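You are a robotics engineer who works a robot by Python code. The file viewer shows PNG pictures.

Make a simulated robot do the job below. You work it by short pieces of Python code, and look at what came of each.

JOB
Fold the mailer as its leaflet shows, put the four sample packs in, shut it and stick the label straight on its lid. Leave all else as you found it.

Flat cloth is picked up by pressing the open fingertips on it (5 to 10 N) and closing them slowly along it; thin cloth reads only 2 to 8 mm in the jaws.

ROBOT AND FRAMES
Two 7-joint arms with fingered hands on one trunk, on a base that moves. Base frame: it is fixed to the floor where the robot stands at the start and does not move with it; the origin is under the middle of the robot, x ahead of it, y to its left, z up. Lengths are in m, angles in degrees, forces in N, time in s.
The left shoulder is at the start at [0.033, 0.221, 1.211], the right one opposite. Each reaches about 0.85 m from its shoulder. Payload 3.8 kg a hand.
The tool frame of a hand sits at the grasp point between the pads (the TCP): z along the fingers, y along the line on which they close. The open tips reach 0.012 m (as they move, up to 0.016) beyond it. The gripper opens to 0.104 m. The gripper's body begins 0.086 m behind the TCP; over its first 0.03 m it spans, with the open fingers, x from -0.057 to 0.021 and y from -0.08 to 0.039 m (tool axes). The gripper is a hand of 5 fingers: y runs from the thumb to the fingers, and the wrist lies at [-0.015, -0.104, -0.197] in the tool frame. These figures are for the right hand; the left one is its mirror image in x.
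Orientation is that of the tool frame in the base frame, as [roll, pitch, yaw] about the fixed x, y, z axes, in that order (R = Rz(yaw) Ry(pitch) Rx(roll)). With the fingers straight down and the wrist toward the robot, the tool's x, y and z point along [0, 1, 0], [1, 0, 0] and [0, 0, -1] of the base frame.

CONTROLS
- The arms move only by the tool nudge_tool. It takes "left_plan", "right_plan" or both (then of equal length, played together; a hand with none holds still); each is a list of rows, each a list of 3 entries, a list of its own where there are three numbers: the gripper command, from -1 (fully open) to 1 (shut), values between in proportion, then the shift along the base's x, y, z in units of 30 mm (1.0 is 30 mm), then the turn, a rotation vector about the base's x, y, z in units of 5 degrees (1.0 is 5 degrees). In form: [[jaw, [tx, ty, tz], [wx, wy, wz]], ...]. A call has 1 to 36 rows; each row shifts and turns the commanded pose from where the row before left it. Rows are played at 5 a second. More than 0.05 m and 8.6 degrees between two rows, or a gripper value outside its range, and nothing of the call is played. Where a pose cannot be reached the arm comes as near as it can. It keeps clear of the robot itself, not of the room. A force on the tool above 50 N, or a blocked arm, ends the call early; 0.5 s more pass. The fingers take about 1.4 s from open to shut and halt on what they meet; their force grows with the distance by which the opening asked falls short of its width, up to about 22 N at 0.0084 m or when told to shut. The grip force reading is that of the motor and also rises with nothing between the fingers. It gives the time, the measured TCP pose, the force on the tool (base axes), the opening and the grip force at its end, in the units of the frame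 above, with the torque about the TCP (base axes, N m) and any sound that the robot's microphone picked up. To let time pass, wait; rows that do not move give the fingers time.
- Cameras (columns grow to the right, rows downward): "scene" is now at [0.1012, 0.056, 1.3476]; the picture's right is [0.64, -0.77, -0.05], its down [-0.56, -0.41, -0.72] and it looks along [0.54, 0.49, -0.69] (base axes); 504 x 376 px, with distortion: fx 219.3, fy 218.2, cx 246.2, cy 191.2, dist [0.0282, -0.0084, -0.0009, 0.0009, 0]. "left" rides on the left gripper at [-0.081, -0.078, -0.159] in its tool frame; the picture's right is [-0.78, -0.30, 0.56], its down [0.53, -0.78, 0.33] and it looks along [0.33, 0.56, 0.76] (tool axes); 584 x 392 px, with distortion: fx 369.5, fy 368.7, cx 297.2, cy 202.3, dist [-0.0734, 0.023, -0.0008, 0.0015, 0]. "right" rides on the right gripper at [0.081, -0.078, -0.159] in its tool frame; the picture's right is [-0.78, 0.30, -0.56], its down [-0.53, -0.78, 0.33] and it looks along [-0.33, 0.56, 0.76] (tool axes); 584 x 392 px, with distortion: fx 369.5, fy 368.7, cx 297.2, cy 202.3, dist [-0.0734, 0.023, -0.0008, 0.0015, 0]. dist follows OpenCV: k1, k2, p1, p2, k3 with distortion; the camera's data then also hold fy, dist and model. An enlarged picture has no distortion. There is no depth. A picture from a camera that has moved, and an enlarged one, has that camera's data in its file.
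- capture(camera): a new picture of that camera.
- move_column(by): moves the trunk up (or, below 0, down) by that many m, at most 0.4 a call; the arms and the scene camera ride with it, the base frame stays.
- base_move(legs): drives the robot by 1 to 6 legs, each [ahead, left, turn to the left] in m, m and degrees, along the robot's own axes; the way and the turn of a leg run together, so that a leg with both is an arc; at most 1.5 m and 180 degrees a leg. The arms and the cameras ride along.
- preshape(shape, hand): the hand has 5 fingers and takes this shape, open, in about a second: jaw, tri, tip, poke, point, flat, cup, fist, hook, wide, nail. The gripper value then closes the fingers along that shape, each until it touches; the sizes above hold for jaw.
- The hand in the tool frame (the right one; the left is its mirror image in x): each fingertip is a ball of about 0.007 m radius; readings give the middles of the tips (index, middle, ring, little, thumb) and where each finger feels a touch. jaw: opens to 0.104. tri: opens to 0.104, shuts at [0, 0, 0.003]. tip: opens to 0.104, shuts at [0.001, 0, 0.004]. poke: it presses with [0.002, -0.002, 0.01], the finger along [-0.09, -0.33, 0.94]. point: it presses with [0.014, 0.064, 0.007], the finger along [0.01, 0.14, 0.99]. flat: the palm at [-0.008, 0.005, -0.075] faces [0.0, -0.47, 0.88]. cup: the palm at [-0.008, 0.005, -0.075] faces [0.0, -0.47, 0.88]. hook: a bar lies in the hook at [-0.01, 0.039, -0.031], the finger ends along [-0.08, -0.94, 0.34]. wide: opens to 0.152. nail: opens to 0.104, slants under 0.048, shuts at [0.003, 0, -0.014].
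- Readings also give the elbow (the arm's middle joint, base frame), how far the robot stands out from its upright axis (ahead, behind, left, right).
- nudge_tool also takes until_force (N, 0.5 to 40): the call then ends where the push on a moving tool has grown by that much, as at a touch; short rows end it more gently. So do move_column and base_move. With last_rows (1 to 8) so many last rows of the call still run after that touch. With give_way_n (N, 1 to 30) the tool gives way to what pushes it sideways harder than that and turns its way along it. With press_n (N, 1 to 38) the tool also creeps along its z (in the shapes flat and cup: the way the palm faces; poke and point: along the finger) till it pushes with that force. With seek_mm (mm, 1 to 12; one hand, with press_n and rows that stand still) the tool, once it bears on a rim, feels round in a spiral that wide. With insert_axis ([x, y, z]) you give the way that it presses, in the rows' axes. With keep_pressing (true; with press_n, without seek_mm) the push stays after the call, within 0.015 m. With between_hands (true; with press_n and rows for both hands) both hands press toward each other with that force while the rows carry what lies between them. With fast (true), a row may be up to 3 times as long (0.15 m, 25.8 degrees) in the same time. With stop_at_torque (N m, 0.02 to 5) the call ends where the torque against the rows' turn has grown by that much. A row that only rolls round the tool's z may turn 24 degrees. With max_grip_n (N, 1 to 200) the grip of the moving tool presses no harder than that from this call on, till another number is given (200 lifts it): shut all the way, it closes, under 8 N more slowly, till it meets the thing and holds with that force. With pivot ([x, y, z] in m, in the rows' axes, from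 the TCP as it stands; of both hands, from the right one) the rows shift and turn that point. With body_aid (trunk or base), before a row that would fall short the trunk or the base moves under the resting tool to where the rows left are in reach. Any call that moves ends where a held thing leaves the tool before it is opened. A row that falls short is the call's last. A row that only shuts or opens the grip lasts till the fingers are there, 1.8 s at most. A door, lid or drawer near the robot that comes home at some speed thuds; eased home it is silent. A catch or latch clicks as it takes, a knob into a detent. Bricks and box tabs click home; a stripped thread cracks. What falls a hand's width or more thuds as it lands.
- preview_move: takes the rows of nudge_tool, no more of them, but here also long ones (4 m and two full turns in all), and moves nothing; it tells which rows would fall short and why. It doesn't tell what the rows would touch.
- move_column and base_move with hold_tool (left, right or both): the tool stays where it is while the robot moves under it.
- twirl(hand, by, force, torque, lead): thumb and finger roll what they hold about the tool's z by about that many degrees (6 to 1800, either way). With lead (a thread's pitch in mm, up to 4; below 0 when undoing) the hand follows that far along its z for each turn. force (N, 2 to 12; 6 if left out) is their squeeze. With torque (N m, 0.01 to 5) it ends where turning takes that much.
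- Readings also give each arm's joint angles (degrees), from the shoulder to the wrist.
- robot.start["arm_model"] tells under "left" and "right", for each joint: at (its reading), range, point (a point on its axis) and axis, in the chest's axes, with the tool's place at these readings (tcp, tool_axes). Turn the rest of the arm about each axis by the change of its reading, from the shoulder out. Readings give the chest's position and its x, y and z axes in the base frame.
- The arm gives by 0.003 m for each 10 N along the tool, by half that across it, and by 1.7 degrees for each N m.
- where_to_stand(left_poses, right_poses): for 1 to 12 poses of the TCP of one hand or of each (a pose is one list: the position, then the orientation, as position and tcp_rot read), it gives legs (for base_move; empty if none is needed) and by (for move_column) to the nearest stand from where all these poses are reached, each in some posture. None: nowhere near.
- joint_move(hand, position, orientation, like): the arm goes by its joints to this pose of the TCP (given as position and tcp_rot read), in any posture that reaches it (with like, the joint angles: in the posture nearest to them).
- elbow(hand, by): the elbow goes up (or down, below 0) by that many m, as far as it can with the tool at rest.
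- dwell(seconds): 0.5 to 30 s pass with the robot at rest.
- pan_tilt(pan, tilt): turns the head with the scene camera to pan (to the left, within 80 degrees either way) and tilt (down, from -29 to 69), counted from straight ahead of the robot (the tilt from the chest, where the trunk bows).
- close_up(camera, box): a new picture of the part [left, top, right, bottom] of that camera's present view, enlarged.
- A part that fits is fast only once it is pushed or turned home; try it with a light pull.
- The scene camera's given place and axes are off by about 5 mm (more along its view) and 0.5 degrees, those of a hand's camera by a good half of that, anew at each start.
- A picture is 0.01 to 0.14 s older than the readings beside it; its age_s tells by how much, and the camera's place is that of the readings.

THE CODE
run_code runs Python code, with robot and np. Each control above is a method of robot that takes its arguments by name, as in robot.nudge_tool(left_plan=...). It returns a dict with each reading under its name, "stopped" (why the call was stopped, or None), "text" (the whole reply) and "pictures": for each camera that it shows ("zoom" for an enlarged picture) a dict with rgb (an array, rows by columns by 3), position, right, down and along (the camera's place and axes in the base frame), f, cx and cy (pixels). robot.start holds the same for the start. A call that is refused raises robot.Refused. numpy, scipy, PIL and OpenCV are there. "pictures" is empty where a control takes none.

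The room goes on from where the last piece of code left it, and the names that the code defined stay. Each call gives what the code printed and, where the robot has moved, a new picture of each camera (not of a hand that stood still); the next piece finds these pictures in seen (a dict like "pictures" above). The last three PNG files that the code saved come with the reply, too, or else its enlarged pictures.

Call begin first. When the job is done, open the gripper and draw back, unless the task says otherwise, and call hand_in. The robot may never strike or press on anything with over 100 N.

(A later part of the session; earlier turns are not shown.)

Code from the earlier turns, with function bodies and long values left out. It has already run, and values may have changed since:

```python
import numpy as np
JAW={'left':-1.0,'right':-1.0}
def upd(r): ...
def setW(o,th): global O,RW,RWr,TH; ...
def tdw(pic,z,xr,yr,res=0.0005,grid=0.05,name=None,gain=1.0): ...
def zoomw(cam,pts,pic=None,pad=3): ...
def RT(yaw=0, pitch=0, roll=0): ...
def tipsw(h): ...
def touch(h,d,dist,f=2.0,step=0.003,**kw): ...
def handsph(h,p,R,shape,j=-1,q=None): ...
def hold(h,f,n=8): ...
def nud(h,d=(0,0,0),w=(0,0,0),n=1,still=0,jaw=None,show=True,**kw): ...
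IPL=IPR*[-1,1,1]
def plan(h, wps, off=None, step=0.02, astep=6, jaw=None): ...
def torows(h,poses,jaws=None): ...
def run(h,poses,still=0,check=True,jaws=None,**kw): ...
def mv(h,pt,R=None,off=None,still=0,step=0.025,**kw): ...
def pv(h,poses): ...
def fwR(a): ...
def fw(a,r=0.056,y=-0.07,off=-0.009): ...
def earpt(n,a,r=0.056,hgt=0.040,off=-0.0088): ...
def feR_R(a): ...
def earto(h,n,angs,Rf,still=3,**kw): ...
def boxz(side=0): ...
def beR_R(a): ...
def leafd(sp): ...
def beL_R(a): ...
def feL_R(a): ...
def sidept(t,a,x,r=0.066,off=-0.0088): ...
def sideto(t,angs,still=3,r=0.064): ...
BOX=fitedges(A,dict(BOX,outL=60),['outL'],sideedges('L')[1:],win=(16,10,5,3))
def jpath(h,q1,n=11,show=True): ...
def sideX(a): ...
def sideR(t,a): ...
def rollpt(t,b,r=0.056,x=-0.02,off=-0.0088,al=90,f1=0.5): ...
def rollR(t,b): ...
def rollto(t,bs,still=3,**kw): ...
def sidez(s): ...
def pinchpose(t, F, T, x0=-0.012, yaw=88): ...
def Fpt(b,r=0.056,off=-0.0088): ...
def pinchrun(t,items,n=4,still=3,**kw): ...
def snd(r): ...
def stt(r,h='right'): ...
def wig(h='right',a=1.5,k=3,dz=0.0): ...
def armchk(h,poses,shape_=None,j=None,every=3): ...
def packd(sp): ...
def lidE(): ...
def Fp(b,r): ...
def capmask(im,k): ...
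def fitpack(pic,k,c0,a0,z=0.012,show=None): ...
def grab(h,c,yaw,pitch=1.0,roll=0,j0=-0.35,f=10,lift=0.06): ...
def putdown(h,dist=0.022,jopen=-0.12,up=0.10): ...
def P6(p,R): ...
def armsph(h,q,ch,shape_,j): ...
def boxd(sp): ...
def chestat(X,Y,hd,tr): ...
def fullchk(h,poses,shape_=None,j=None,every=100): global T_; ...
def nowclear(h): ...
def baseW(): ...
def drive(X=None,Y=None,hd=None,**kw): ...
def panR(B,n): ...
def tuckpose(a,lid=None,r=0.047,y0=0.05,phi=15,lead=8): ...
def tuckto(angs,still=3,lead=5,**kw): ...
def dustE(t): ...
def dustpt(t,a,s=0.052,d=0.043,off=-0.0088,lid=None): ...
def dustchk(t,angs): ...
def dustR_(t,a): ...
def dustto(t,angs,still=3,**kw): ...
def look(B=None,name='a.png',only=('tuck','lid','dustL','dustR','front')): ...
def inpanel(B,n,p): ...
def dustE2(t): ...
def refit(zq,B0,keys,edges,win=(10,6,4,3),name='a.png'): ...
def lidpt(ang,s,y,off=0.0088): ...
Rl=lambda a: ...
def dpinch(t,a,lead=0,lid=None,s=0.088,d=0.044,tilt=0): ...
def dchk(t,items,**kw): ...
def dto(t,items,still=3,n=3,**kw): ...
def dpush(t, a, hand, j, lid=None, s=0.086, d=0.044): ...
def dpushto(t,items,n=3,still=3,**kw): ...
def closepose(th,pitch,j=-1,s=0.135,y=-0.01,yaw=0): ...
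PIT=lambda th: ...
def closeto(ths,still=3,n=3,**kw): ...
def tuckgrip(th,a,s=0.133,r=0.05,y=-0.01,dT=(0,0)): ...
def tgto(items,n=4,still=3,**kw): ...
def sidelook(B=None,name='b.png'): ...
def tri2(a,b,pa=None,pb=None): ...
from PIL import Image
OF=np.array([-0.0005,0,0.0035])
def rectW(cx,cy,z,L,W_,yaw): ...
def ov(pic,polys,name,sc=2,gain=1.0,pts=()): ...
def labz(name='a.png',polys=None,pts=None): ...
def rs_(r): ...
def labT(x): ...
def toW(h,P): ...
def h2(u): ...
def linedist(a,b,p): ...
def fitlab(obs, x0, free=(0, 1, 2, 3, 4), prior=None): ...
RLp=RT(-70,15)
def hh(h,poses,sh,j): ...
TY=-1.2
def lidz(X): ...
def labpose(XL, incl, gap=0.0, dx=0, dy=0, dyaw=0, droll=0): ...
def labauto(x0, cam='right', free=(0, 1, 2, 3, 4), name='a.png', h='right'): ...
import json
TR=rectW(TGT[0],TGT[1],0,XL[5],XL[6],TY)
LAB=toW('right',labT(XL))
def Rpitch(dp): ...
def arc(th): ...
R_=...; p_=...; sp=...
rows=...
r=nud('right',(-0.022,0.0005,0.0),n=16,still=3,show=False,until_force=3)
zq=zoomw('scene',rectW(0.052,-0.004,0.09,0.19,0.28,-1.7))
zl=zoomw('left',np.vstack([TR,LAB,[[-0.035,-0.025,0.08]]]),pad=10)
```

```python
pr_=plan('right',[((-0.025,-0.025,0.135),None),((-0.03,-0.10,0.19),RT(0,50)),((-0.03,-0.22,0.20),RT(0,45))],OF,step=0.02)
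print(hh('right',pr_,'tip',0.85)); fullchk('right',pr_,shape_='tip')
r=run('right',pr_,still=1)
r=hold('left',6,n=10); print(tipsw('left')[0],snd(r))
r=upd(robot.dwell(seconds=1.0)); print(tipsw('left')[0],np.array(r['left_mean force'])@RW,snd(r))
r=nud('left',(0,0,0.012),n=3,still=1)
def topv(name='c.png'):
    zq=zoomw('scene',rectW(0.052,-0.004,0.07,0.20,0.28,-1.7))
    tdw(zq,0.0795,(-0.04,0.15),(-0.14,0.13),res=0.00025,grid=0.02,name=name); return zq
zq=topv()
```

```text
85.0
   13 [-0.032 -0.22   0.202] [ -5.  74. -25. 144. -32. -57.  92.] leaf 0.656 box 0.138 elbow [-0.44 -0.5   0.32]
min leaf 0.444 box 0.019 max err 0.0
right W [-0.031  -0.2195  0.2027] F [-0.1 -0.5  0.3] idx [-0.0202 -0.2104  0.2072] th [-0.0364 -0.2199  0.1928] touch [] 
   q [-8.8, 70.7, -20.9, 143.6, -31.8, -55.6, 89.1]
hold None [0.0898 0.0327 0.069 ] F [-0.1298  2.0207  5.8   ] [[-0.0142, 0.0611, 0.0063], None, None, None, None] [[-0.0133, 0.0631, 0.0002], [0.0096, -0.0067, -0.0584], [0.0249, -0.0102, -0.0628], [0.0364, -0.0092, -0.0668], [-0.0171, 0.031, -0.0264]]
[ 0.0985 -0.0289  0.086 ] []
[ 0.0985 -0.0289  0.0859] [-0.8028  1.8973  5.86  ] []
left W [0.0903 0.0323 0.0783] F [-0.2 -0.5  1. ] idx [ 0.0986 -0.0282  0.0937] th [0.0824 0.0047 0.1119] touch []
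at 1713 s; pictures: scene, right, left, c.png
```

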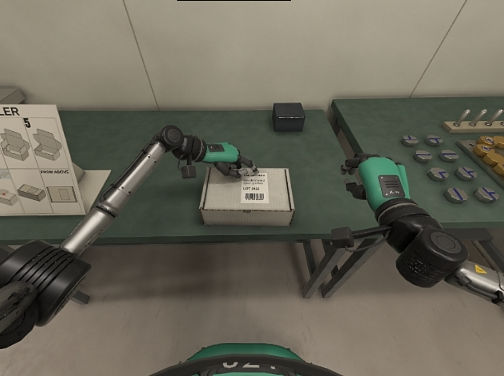

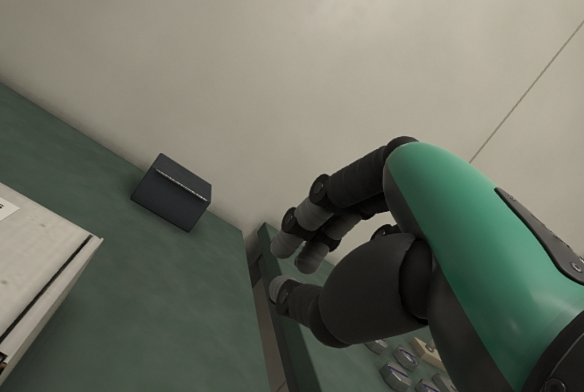

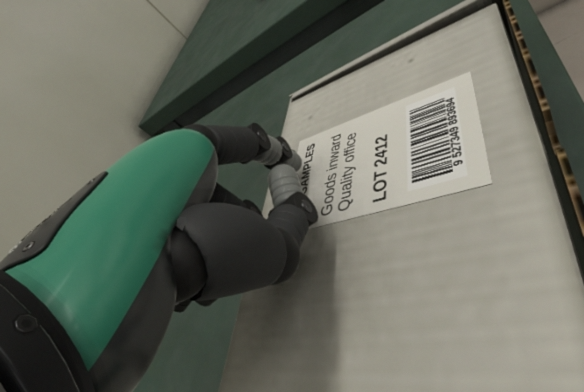

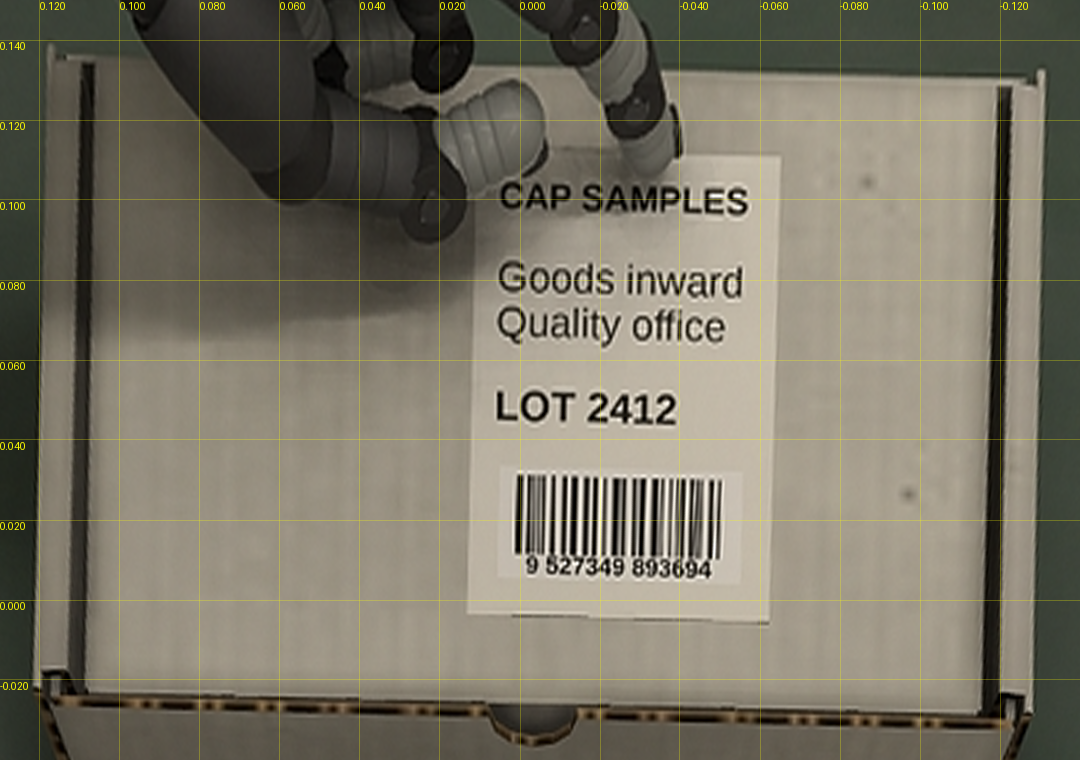

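```python
a_=np.radians(TY); ex=np.array([np.cos(a_),np.sin(a_)]); ey=np.array([-np.sin(a_),np.cos(a_)]); LC=np.array([0.0505,-0.0255])
def press(a,b,f=7.0):
    c=LC+a*ex+b*ey
    run_=plan('left',[((c[0],c[1],lidz(c[0])+0.016),RLp)],IPL,step=0.015)
    rows=torows('left',run_)+[[JAW['left'],[0,0,0],[0,0,0]]]
    upd(robot.nudge_tool(left_plan=rows))
    rows=[[JAW['left'],[0,0,-0.002/0.03],[0,0,0]]]*3+[[JAW['left'],[0,0,-0.001/0.03],[0,0,0]]]*14
    r=upd(robot.nudge_tool(left_plan=rows,until_force=f)); s1=snd(r); stp=r['stopped']
    r=upd(robot.dwell(seconds=0.8)); t=tipsw('left')[0]
    print((a,b),'tip',t,'sunk',round(lidz(t[0])+0.0065-t[2],4),'F',np.round(np.array(r['left_mean force'])@RW,1),s1,snd(r),'' if stp else 'NO STOP')
    nud('left',(0,0,0.014),n=2,show=False)
press(0,0)
zq=topv()
```

```text
(0, 0) tip [ 0.0499 -0.0277  0.0837] sunk 0.0011 F [ 0.7 -0.4  3.9] ["stopped in row 15 (left hand): the force on the tool changed by as much as was asked; the commanded pose now lies on the row's line, as far along as the tool got"] []
at 1720 s; pictures: scene, left, c.png
```

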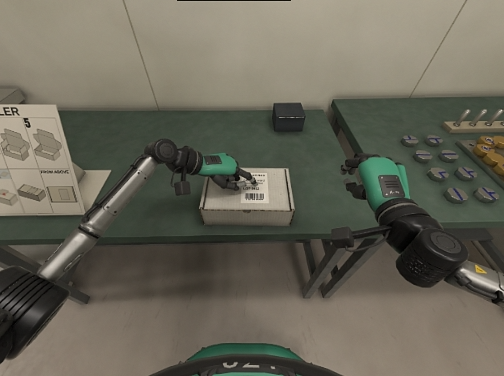

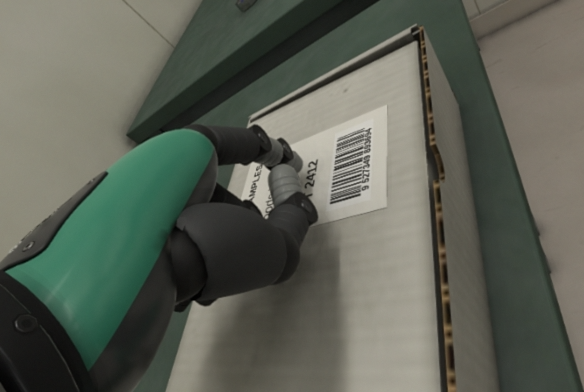

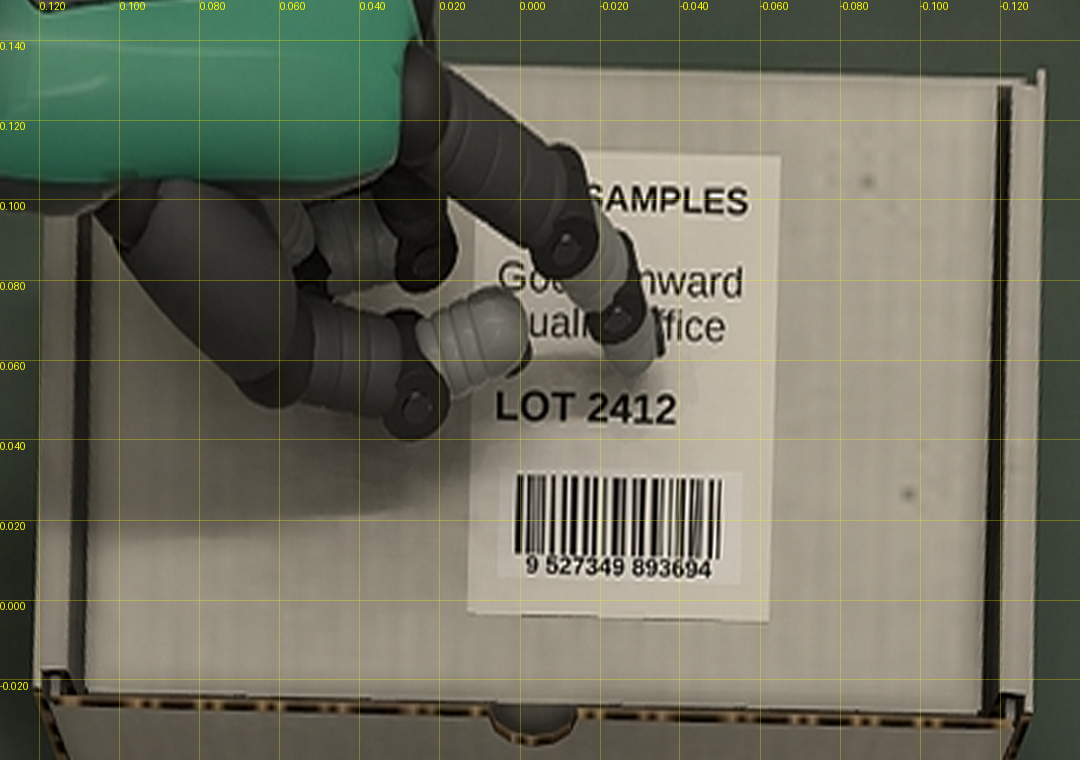

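```python
def press(a,b,f=8.0):
    c=LC+a*ex+b*ey
    run_=plan('left',[((c[0],c[1],lidz(c[0])+0.016),RLp)],IPL,step=0.015)
    upd(robot.nudge_tool(left_plan=torows('left',run_)+[[JAW['left'],[0,0,0],[0,0,0]]]))
    rows=[[JAW['left'],[0,0,-0.002/0.03],[0,0,0]]]*8
    r=upd(robot.nudge_tool(left_plan=rows,until_force=2.5))
    r=upd(robot.nudge_tool(left_plan=[[JAW['left'],[0,0,0],[0,0,0]]]*10,press_n=f,insert_axis=[0,0,-1])); t=tipsw('left')[0]
    print((a,b),'tip',t,'sunk',round(lidz(t[0])+0.0065-t[2],4),'F',np.round(np.array(r['left_contact_force'])@RW,1),snd(r),r['stopped'])
    nud('left',(0,0,0.016),n=2,show=False)
for ab in [(0,0),(-0.043,0),(-0.043,0.026)]: press(*ab)
zq=topv()
```

```text
(0, 0) tip [ 0.0502 -0.0288  0.0837] sunk 0.0012 F [0.7 0.3 7.8] [] None
(-0.043, 0) tip [ 0.0068 -0.025   0.0818] sunk 0.0008 F [0.6 1.9 7.2] [] None
(-0.043, 0.026) tip [ 0.0077 -0.0004  0.0813] sunk 0.0013 F [-0.8  1.4  8.4] [] None
at 1739 s; pictures: scene, left, c.png
```

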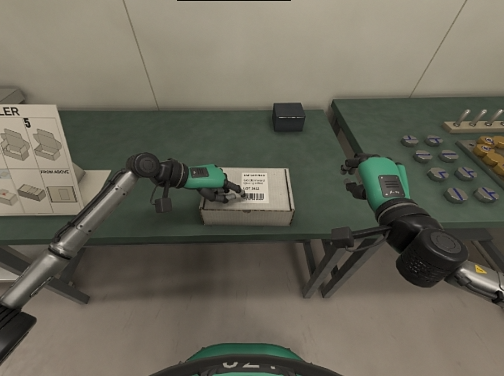

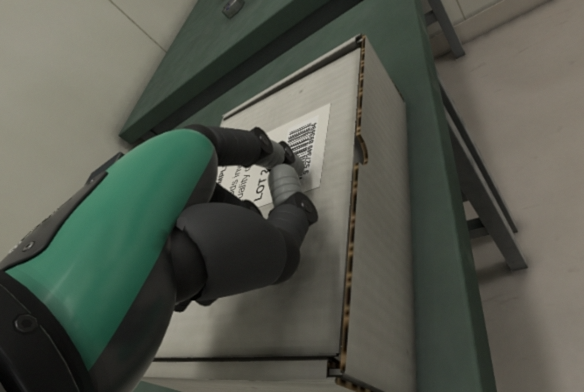

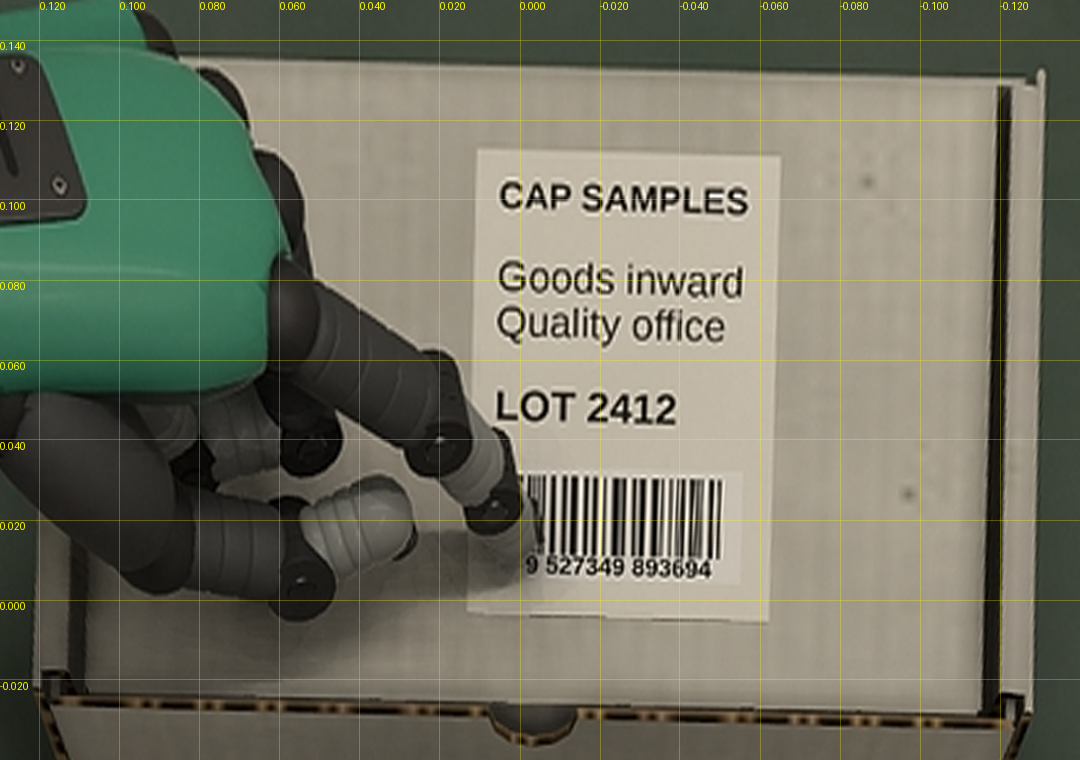

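```python
for ab in [(-0.043,-0.026),(0,-0.026),(0.043,-0.026),(0.043,0),(0.043,0.026),(0,0.026)]: press(*ab)
zq=topv()
```

```text
(-0.043, -0.026) tip [ 0.0073 -0.0509  0.0823] sunk 0.0004 F [-0.9  0.2  8.4] [] None
(0, -0.026) tip [ 0.0505 -0.052   0.083 ] sunk 0.0019 F [-0.7  1.6  6.1] [] None
(0.043, -0.026) tip [ 0.0928 -0.0523  0.0844] sunk 0.0026 F [0.6 1.2 8. ] [] None
(0.043, 0) tip [ 0.0949 -0.0282  0.0853] sunk 0.0018 F [-1.4  1.   7.2] [] None
(0.043, 0.026) tip [ 0.0949 -0.0022  0.0847] sunk 0.0024 F [ 0.7 -0.   6.7] [] None
(0, 0.026) tip [0.0511 0.0003 0.0831] sunk 0.0018 F [-0.1  0.4  9.3] [] None
at 1777 s; pictures: scene, left, c.png
```

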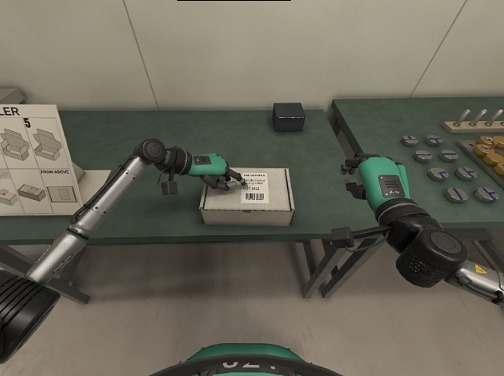

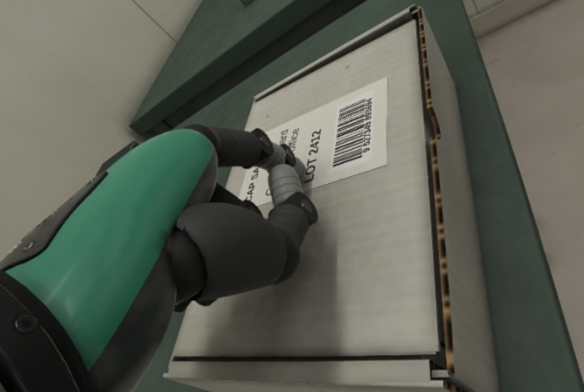

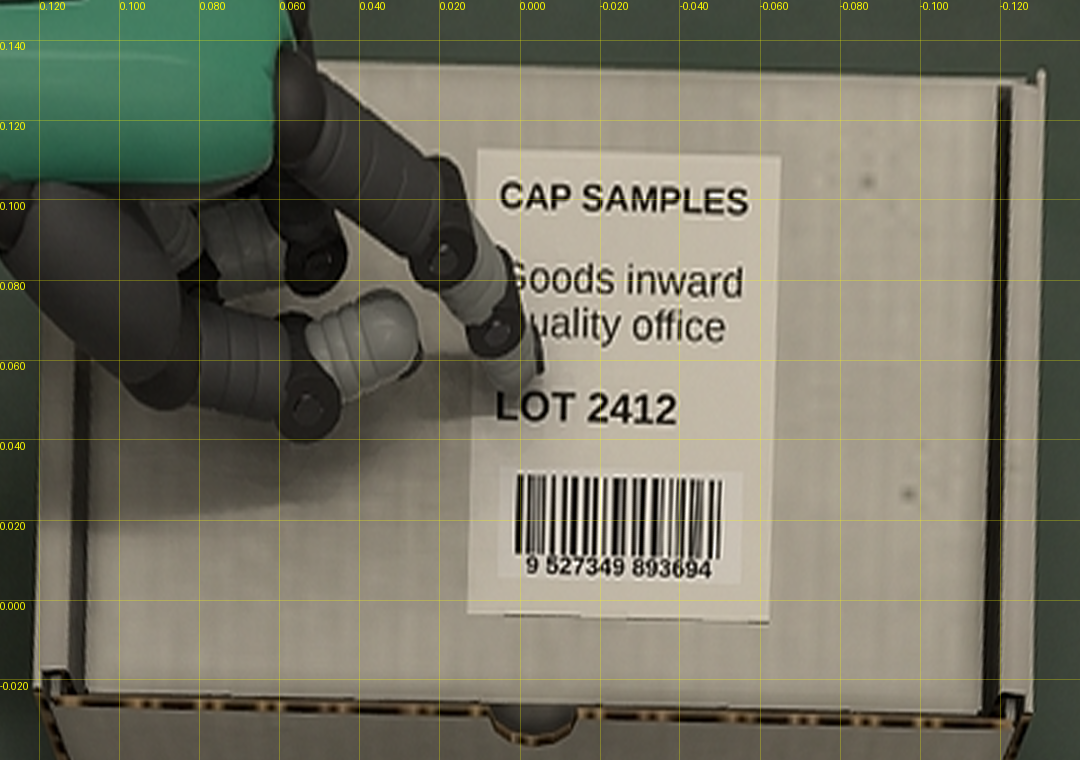

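```python
c=LC-0.01*ex
r=mv('left',(c[0],c[1],lidz(c[0])+0.016),RLp,IPL,still=1,step=0.015)
r=touch('left',(0,0,-1),0.016,f=2.0,step=0.002)
rows=[[JAW['left'],[0,0,0],[0,0,0]]]*3+[[JAW['left'],(RW@np.array([0.001,0,0])/0.03).tolist(),[0,0,0]]]*8+[[JAW['left'],[0,0,0],[0,0,0]]]*2
r=upd(robot.nudge_tool(left_plan=rows,press_n=2.5,insert_axis=[0,0,-1])); print(tipsw('left')[0],np.round(np.array(r['left_contact_force'])@RW,1),r['stopped'])
r=nud('left',(0,0,0.016),n=2,show=False)
r=mv('left',(0.09,0.10,0.20),RLp,IPL,still=2,step=0.02)
zq=topv()
```

```text
left W [0.0324 0.0355 0.0788] F [-0.2  0.1 -0.1] idx [ 0.04   -0.025   0.0945] th [0.0242 0.008  0.1123] touch [] 
   q [32.0, 25.6, -31.2, 92.4, 69.9, -63.4, -44.0]
touch stopped in row 8 (left hand): the force on the tool changed by as much as was asked; the commanded pose now lies on the row's line, as far along as the tool got W [0.0328 0.0353 0.0668] F [-0.1555  0.8808  1.8   ] tips [ 0.0404 -0.0267  0.083 ]
[ 0.0488 -0.0254  0.0843] [-1.2 -0.1  3.6] None
left W [0.0819 0.1615 0.1834] F [-1.3 -0.3  1. ] idx [0.0897 0.101  0.1994] th [0.0736 0.1341 0.2169] touch [] 
    left_mean force: [0.04, 0.1, 0.44]
   q [44.1, 33.8, -21.1, 84.3, 83.7, -78.8, -50.2]
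at 1786 s; pictures: scene, left, c.png
```

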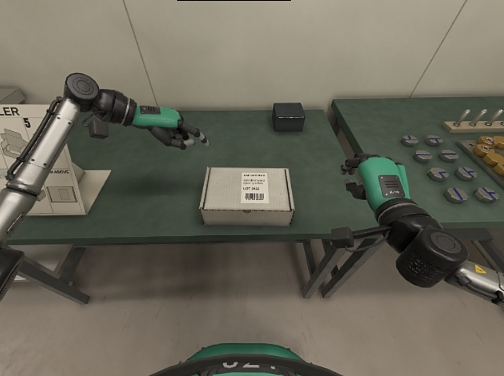

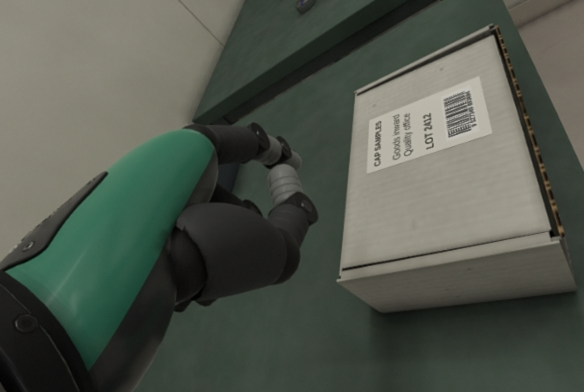

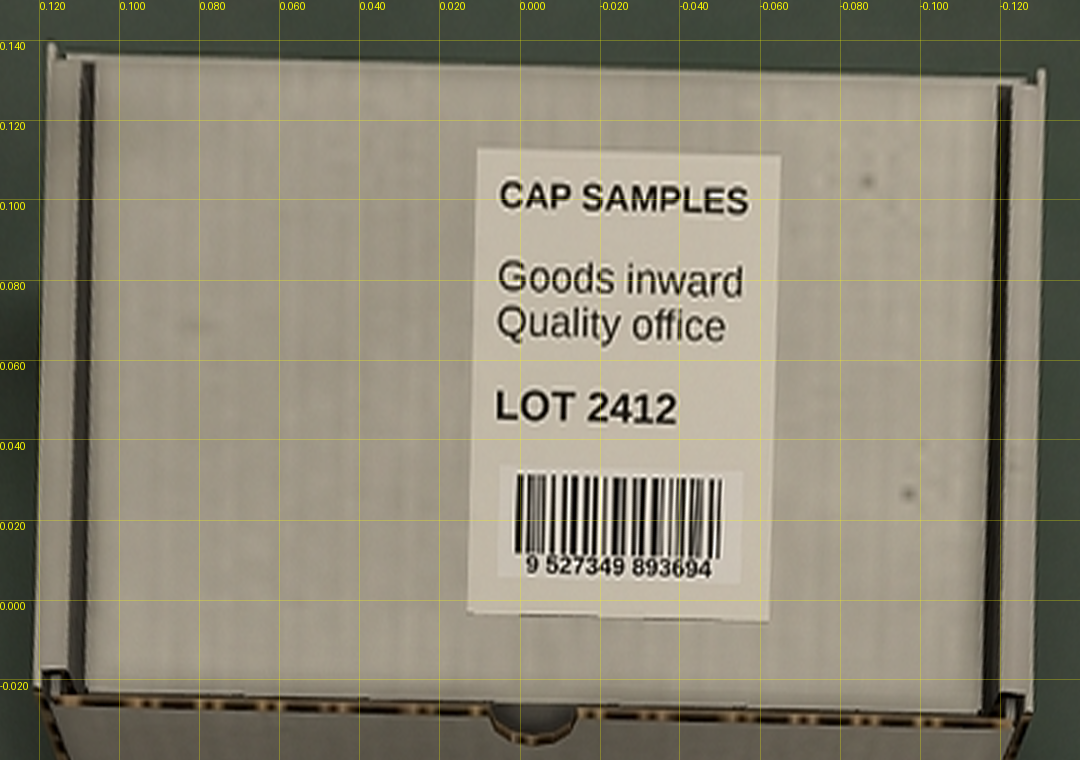

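```python
def loadpic(n):
    d=json.load(open('pics/'+n+'.json')); d['rgb']=np.array(Image.open('pics/'+n+'.png'))[...,:3]; return d
S_=robot.start['pictures']['scene']
tdw(S_,0.0,(-0.12,0.65),(-0.45,0.95),res=0.001,grid=0.1,name='a.png',gain=1.2)
r=upd(robot.pan_tilt(pan=15,tilt=42))
ps=robot.capture(camera='scene')['pictures']['scene']
tdw(ps,0.0,(-0.12,0.65),(-0.45,0.95),res=0.001,grid=0.1,name='b.png',gain=1.2)
Image.fromarray(S_['rgb']).resize((1008,752),Image.LANCZOS).save('s.png')
```

```text
at 1787 s; pictures: scene, a.png, b.png, s.png
```

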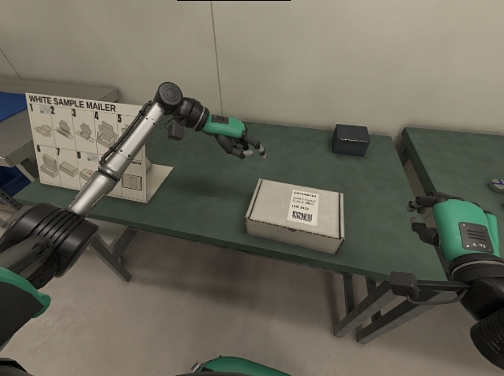

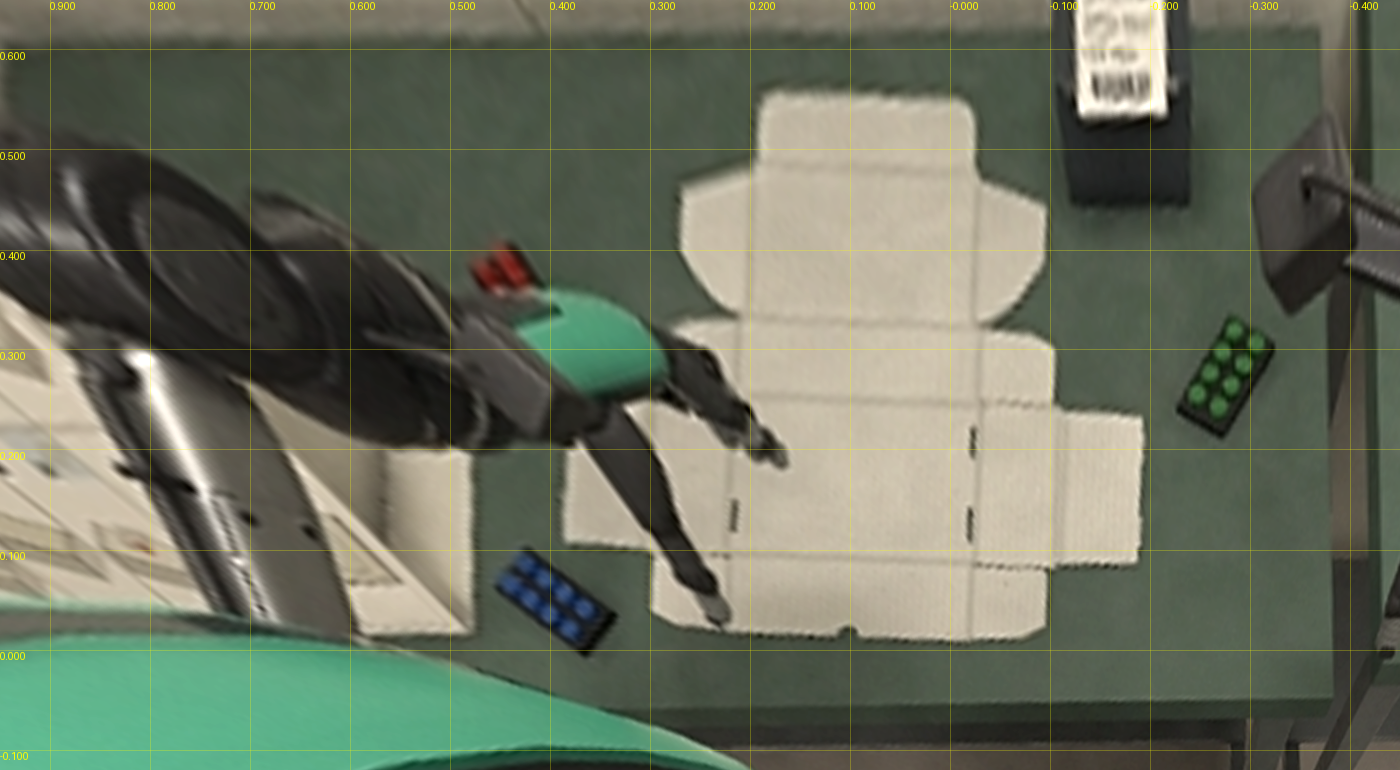

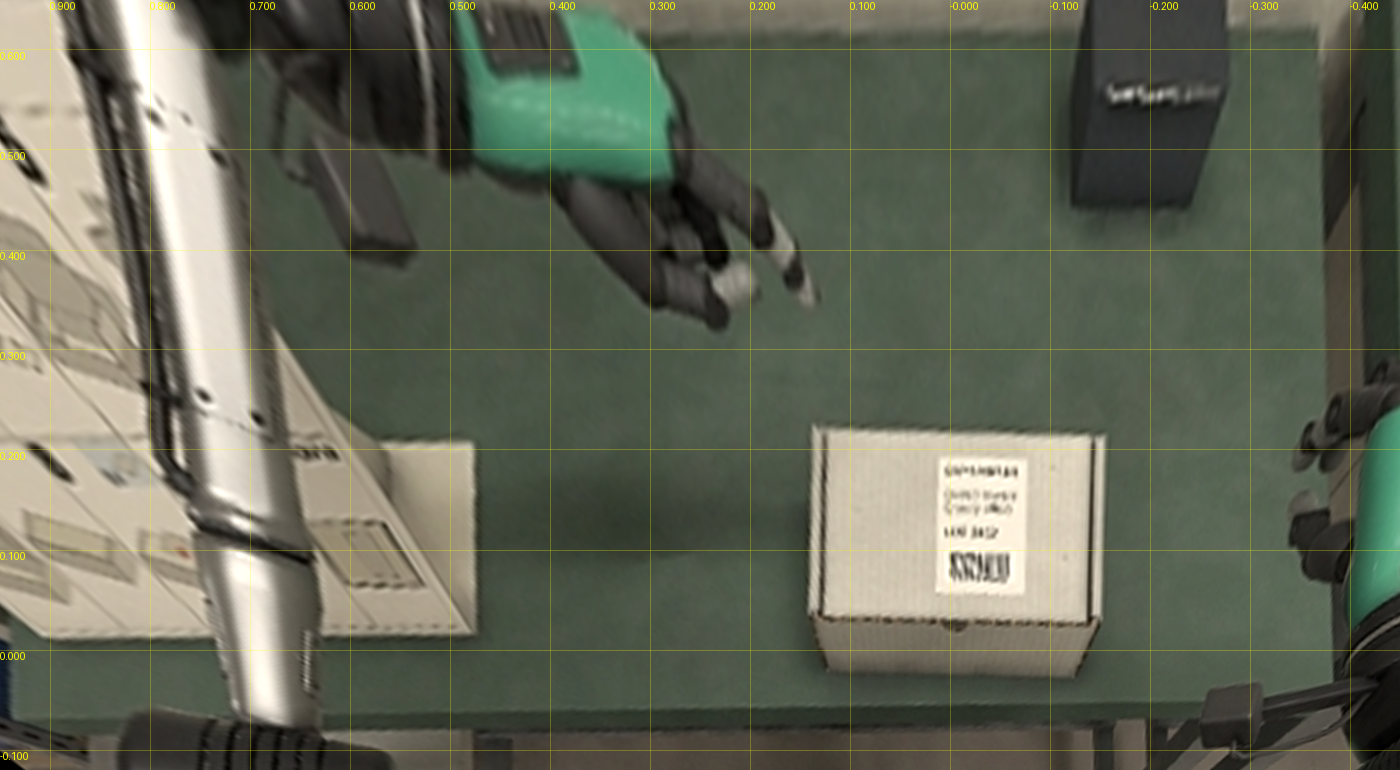

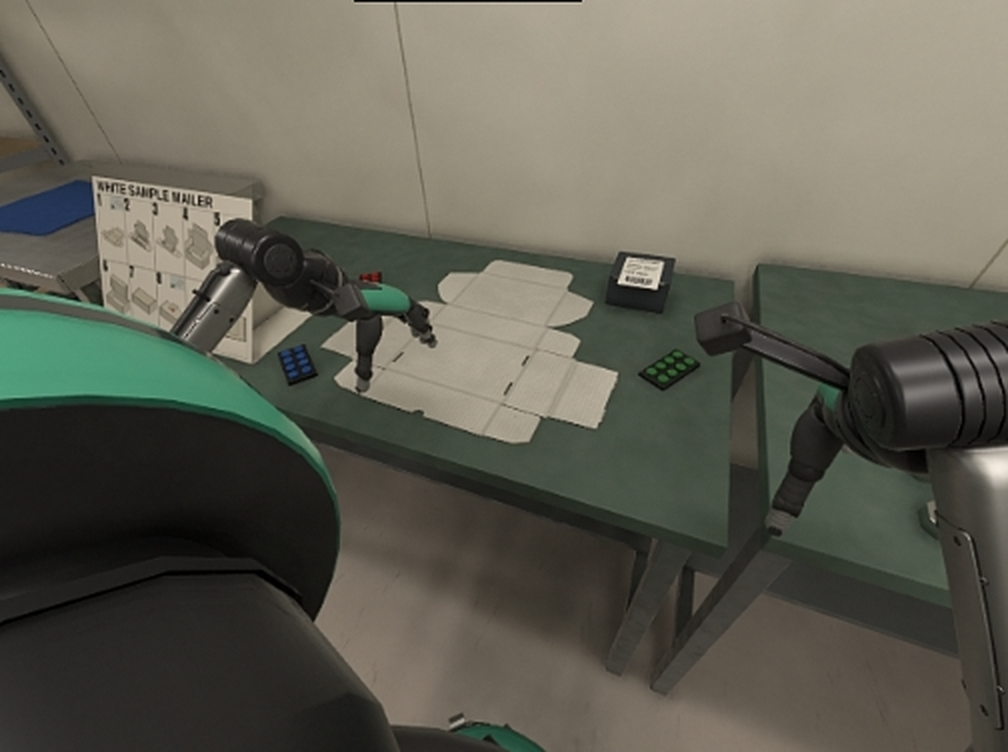

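```python
pl_=plan('left',[((-0.06,0.20,0.24),RT(-50,25)),((-0.12,0.22,0.24),RT(-30,35))],IPL,step=0.025)
fullchk('left',pl_,shape_='point',j=-1)
r=run('left',pl_,still=1)
r=upd(robot.pan_tilt(pan=0,tilt=45))
FT=np.array([0.0007,0.0108,0.004])   # between index and middle tips
Rp1=RT(60,30)
pr_=plan('right',[((0.03,-0.21,0.17),RT(30,38)),((0.051,-0.17,0.12),Rp1),((0.051,-0.16,0.04),Rp1)],FT,step=0.02)
print(pv('right',pr_)); fullchk('right',pr_,shape_='tip',every=4)
p_,R_=pr_[-1]; sp=handsph('right',p_,R_,'tip',0.85); print('lowest',(sp[0][:,2]-sp[1]).min(),'max Y below lid',(sp[0][:,1]+sp[1])[sp[0][:,2]-sp[1]<0.085].max())
```

```text
11 [-0.157  0.258  0.204] [-33.   9.  43. 144.  91. -65. -49.] leaf 0.291 box 0.202 elbow [-0.6   0.29  0.18]
min leaf 0.182 box 0.115 max err 6.04
NOT RUN: left hand would fall short: row 11, 12 (row 11: joint 4 at its end (1 is at the shoulder); short by 0.008 m and 3.0 degrees; the last pose is in reach with the trunk moved by 0.05 m; with body_aid the robot looks for a place from which the rows are in reach)
Traceback (most recent call last):
  File "code282", line 4, in <module>
    r=run('left',pl_,still=1)
  File "code60", line 38, in run
    if not t.startswith('every row'): print('NOT RUN:',t); raise RuntimeError(t)
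                                                           ^^^^^^^^^^^^^^^^^^^^^
RuntimeError: left hand would fall short: row 11, 12 (row 11: joint 4 at its end (1 is at the shoulder); short by 0.008 m and 3.0 degrees; the last pose is in reach with the trunk moved by 0.05 m; with body_aid the robot looks for a place from which the rows are in reach)
at 1787 s; pictures: scene
```

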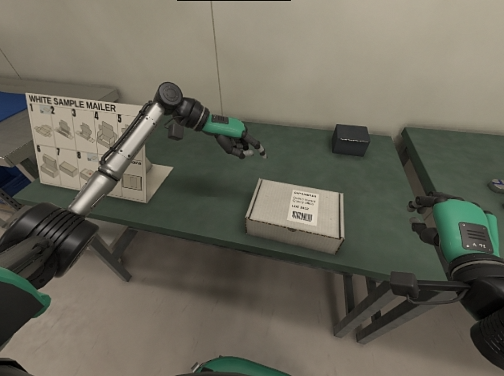

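```python
pl_=plan('left',[((-0.02,0.24,0.24),RT(-40,25))],IPL,step=0.025)
fullchk('left',pl_,shape_='point',j=-1)
r=run('left',pl_,still=1)
r=upd(robot.pan_tilt(pan=0,tilt=45))
FT=np.array([0.0007,0.0108,0.004])   # between index and middle tips
Rp1=RT(60,30)
pr_=plan('right',[((0.03,-0.21,0.17),RT(30,38)),((0.051,-0.17,0.12),Rp1),((0.051,-0.16,0.04),Rp1)],FT,step=0.02)
print(pv('right',pr_)); fullchk('right',pr_,shape_='tip',every=4)
p_,R_=pr_[-1]; sp=handsph('right',p_,R_,'tip',0.85); print('lowest',(sp[0][:,2]-sp[1]).min(),'max Y below lid',(sp[0][:,1]+sp[1])[sp[0][:,2]-sp[1]<0.085].max())
```

```text
7 [-0.054  0.287  0.214] [-11.  39.  29. 127.  83. -67. -32.] leaf 0.213 box 0.19 elbow [-0.47  0.42  0.2 ]
min leaf 0.179 box 0.115 max err 0.0
left W [-0.0546  0.2878  0.2138] F [-0.3 -0.6 -0.1] idx [-0.02    0.2416  0.2395] th [-0.0524  0.2637  0.2508] touch [] 
   q [-13.9, 43.1, 29.8, 126.8, 85.2, -63.3, -31.4]
17 every row is in reach
None
   4 [ 0.012 -0.217  0.173] [  3.  78. -25. 126. -20. -16.  89.] leaf 0.671 box 0.123 elbow [-0.42 -0.5   0.35]
   8 [ 0.033 -0.198  0.142] [ 54.  76. -74. 109. -23.  10.  92.] leaf 0.648 box 0.088 elbow [-0.37 -0.5   0.36]
   12 [ 0.046 -0.178  0.102] [ 60.  64. -79.  92. -29.  30.  92.] leaf 0.626 box 0.045 elbow [-0.32 -0.47  0.33]
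   16 [ 0.046 -0.17   0.038] [ 52.  57. -76.  84. -26.  30.  82.] leaf 0.616 box 0.034 elbow [-0.31 -0.45  0.3 ]
min leaf 0.616 box 0.034 max err 0.0
lowest 0.02158097730906828 max Y below lid -0.1500074759526419
at 1791 s; pictures: scene, left
```

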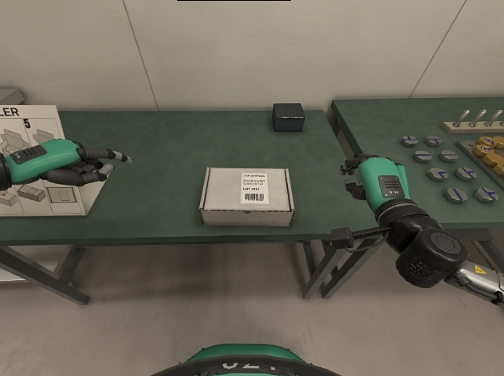

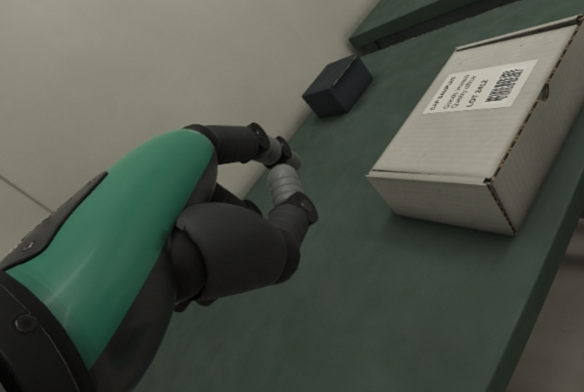

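```python
pr_=plan('right',[((0.03,-0.21,0.17),RT(30,38)),((0.057,-0.17,0.12),Rp1),((0.057,-0.155,0.04),Rp1)],FT,step=0.02)
r=run('right',pr_,still=1)
r=nud('right',(0,0.06,0),n=20,still=2,until_force=8)
print(r['stopped'],snd(r))
zq=zoomw('scene',rectW(0.06,0.04,0.05,0.26,0.36,0)); Image.fromarray(zq['rgb']).resize((1008,752),Image.LANCZOS).save('a.png')
```

```text
right W [ 0.0523 -0.1647  0.0373] F [ 0.  -0.2  0.3] idx [ 0.0503 -0.1501  0.0388] th [ 0.0487 -0.1717  0.0292] touch [] 
   q [58.9, 57.0, -85.0, 82.9, -16.8, 28.4, 76.4]
right W [ 0.0497 -0.1037  0.0381] F [ 1.  -0.8 -0.5] idx [ 0.0477 -0.0891  0.0396] th [ 0.0461 -0.1106  0.03  ] touch [[0.0478, -0.0794, 0.0573], None, None, None, None] 
    right_mean force: [-0.04, -0.81, -0.32]
None []
at 1800 s; pictures: scene, right, a.png
```

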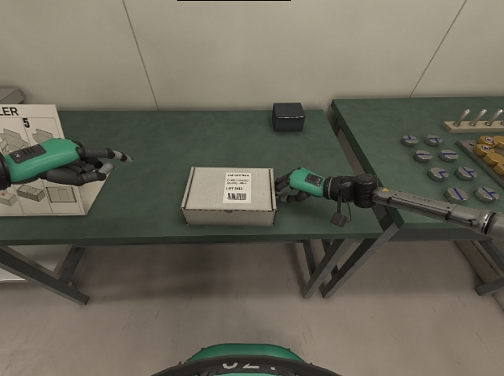

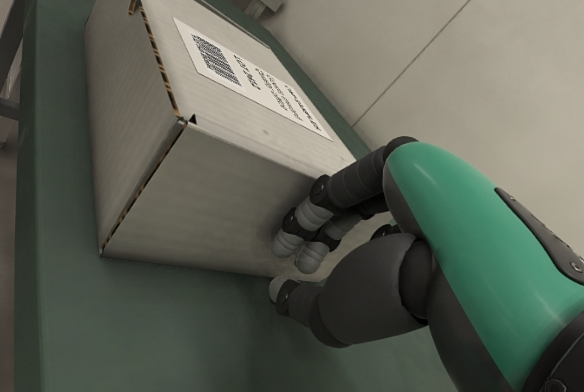

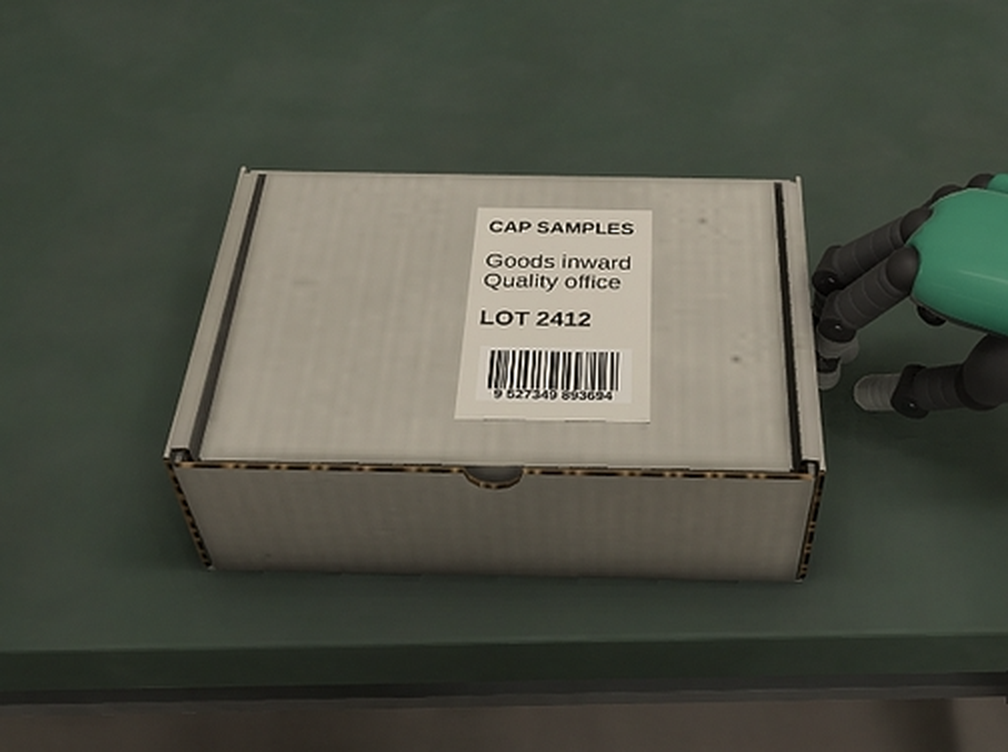

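```python
r=nud('right',(0.003,0.05,0),n=17,still=2,until_force=8)
r=nud('right',(0,-0.025,0.005),n=3,still=1)
zq=zoomw('scene',rectW(0.06,0.08,0.05,0.26,0.36,0))
tdw(zq,0.0815,(-0.06,0.16),(-0.06,0.26),res=0.0003,grid=0.02,name='a.png')
BOX.update(x=0.051,y=0.097)
Rp2=RT(15,45)
pr_=plan('right',[((-0.02,-0.075,0.07),RT(50,33)),((-0.065,-0.03,0.09),RT(35,40)),((-0.06,0.097,0.09),Rp2),((-0.052,0.097,0.042),Rp2)],FT,step=0.02)
print(pv('right',pr_)); fullchk('right',pr_,shape_='tip',every=4); print('hands',hh('right',pr_,'tip',0.85))
p_,R_=pr_[-1]; sp=handsph('right',p_,R_,'tip',0.85); print('lowest',(sp[0][:,2]-sp[1]).min())
```

```text
right W [ 0.0543 -0.0542  0.0366] F [ 0.5 -1.3  0. ] idx [ 0.0523 -0.0396  0.0381] th [ 0.0507 -0.0612  0.0285] touch [[0.0521, -0.031, 0.0542], None, None, None, None] 
    right_mean force: [0.21, -0.99, 0.76]
right W [ 0.0521 -0.0795  0.0428] F [0.1 0.3 0.2] idx [ 0.05   -0.0649  0.0443] th [ 0.0486 -0.0864  0.0347] touch [] 
19 every row is in reach
None
   4 [-0.027 -0.084  0.067] [ 44.  64. -76. 114. -21.  -3.  78.] leaf 0.535 box 0.042 elbow [-0.34 -0.47  0.3 ]
   8 [-0.073 -0.037  0.086] [ 20.  57. -63. 128. -41. -29.  85.] leaf 0.497 box 0.027 elbow [-0.39 -0.45  0.24]
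   12 [-0.072  0.038  0.086] [ 18.  35. -68. 122. -49. -49.  77.] leaf 0.426 box 0.025 elbow [-0.38 -0.37  0.17]
   16 [-0.067  0.094  0.069] [ 16.  19. -71. 108. -61. -58.  80.] leaf 0.369 box 0.019 elbow [-0.38 -0.29  0.14]
   18 [-0.062  0.094  0.037] [ 16.  18. -72. 102. -64. -56.  86.] leaf 0.363 box 0.015 elbow [-0.38 -0.28  0.14]
min leaf 0.363 box 0.015 max err 0.0
hands 170.7
lowest 0.018708815856840817
at 1805 s; pictures: scene, right, a.png
```

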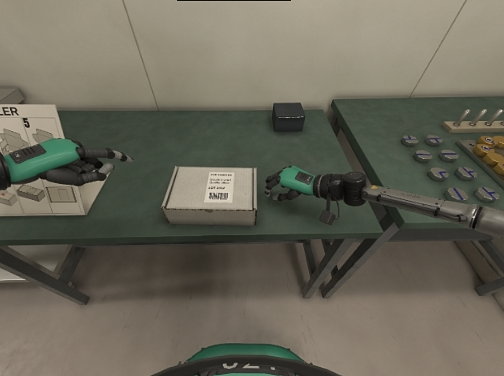

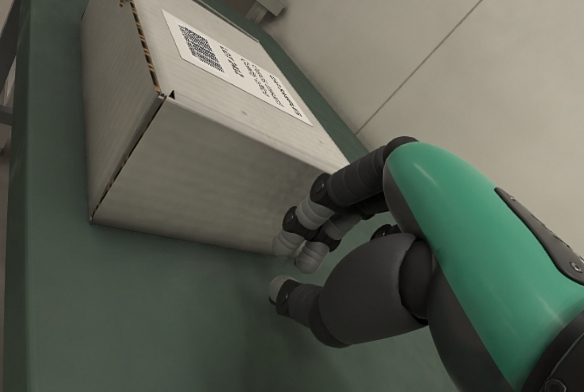

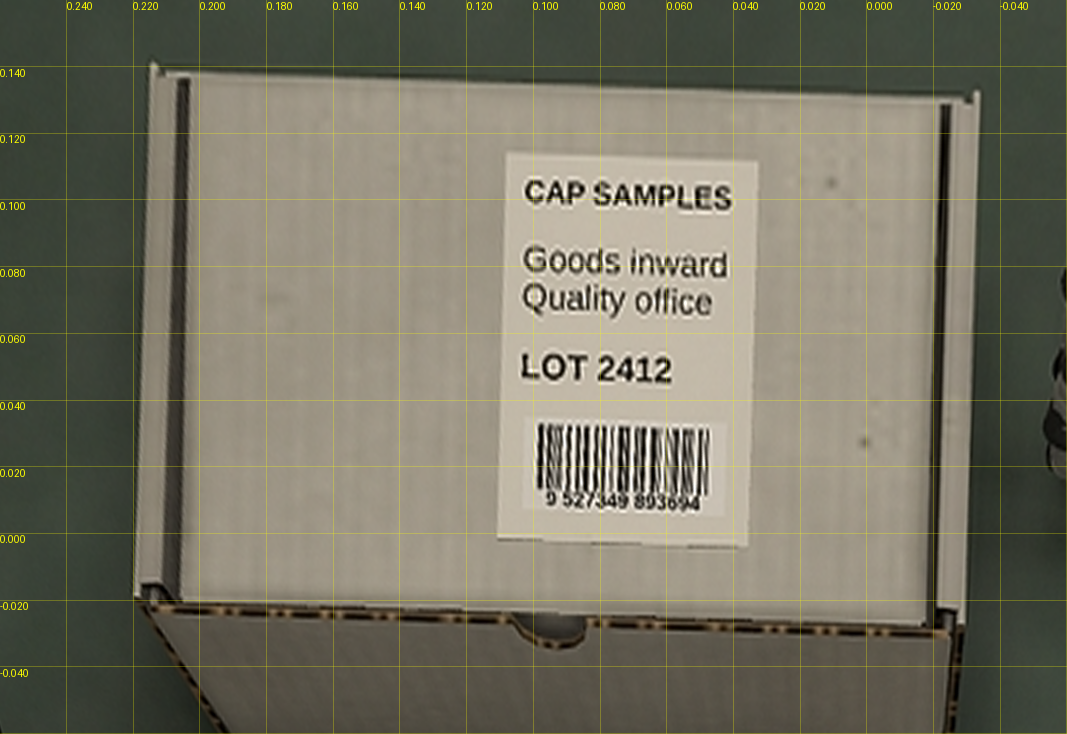

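```python
BOX.update(x=0.052,y=0.092,yaw=-2)
Rp2=RT(0,45)
pr_=plan('right',[((-0.02,-0.075,0.07),RT(50,33)),((-0.07,-0.035,0.09),RT(35,40)),((-0.065,0.091,0.09),Rp2),((-0.052,0.091,0.042),Rp2)],FT,step=0.02)
fullchk('right',pr_,shape_='tip')
r=run('right',pr_,still=1)
r=nud('right',(0.07,0,0),n=24,still=2,until_force=8); print(r['stopped'],snd(r))
zq=zoomw('scene',rectW(0.1,0.09,0.05,0.28,0.36,0)); Image.fromarray(zq['rgb']).resize((1008,752),Image.LANCZOS).save('a.png')
```

```text
18 [-0.062  0.09   0.037] [ 14.   8. -71.  95. -70. -71.  86.] leaf 0.366 box 0.014 elbow [-0.39 -0.23  0.13]
min leaf 0.366 box 0.014 max err 0.0
right W [-0.0622  0.0908  0.0367] F [-0.7 -0.8  0. ] idx [-0.0514  0.0999  0.0412] th [-0.0677  0.0904  0.0269] touch [] 
   q [9.8, 6.0, -67.3, 94.5, -73.5, -67.5, 85.4]
right W [0.0082 0.0912 0.0371] F [-1.5 -0.4 -0.2] idx [0.019  0.1003 0.0416] th [0.0028 0.0908 0.0273] touch [None, [0.0312, 0.0836, 0.0603], None, None, None] 
    right_mean force: [-1.07, -0.49, -0.22]
None []
at 1814 s; pictures: scene, right, a.png
```

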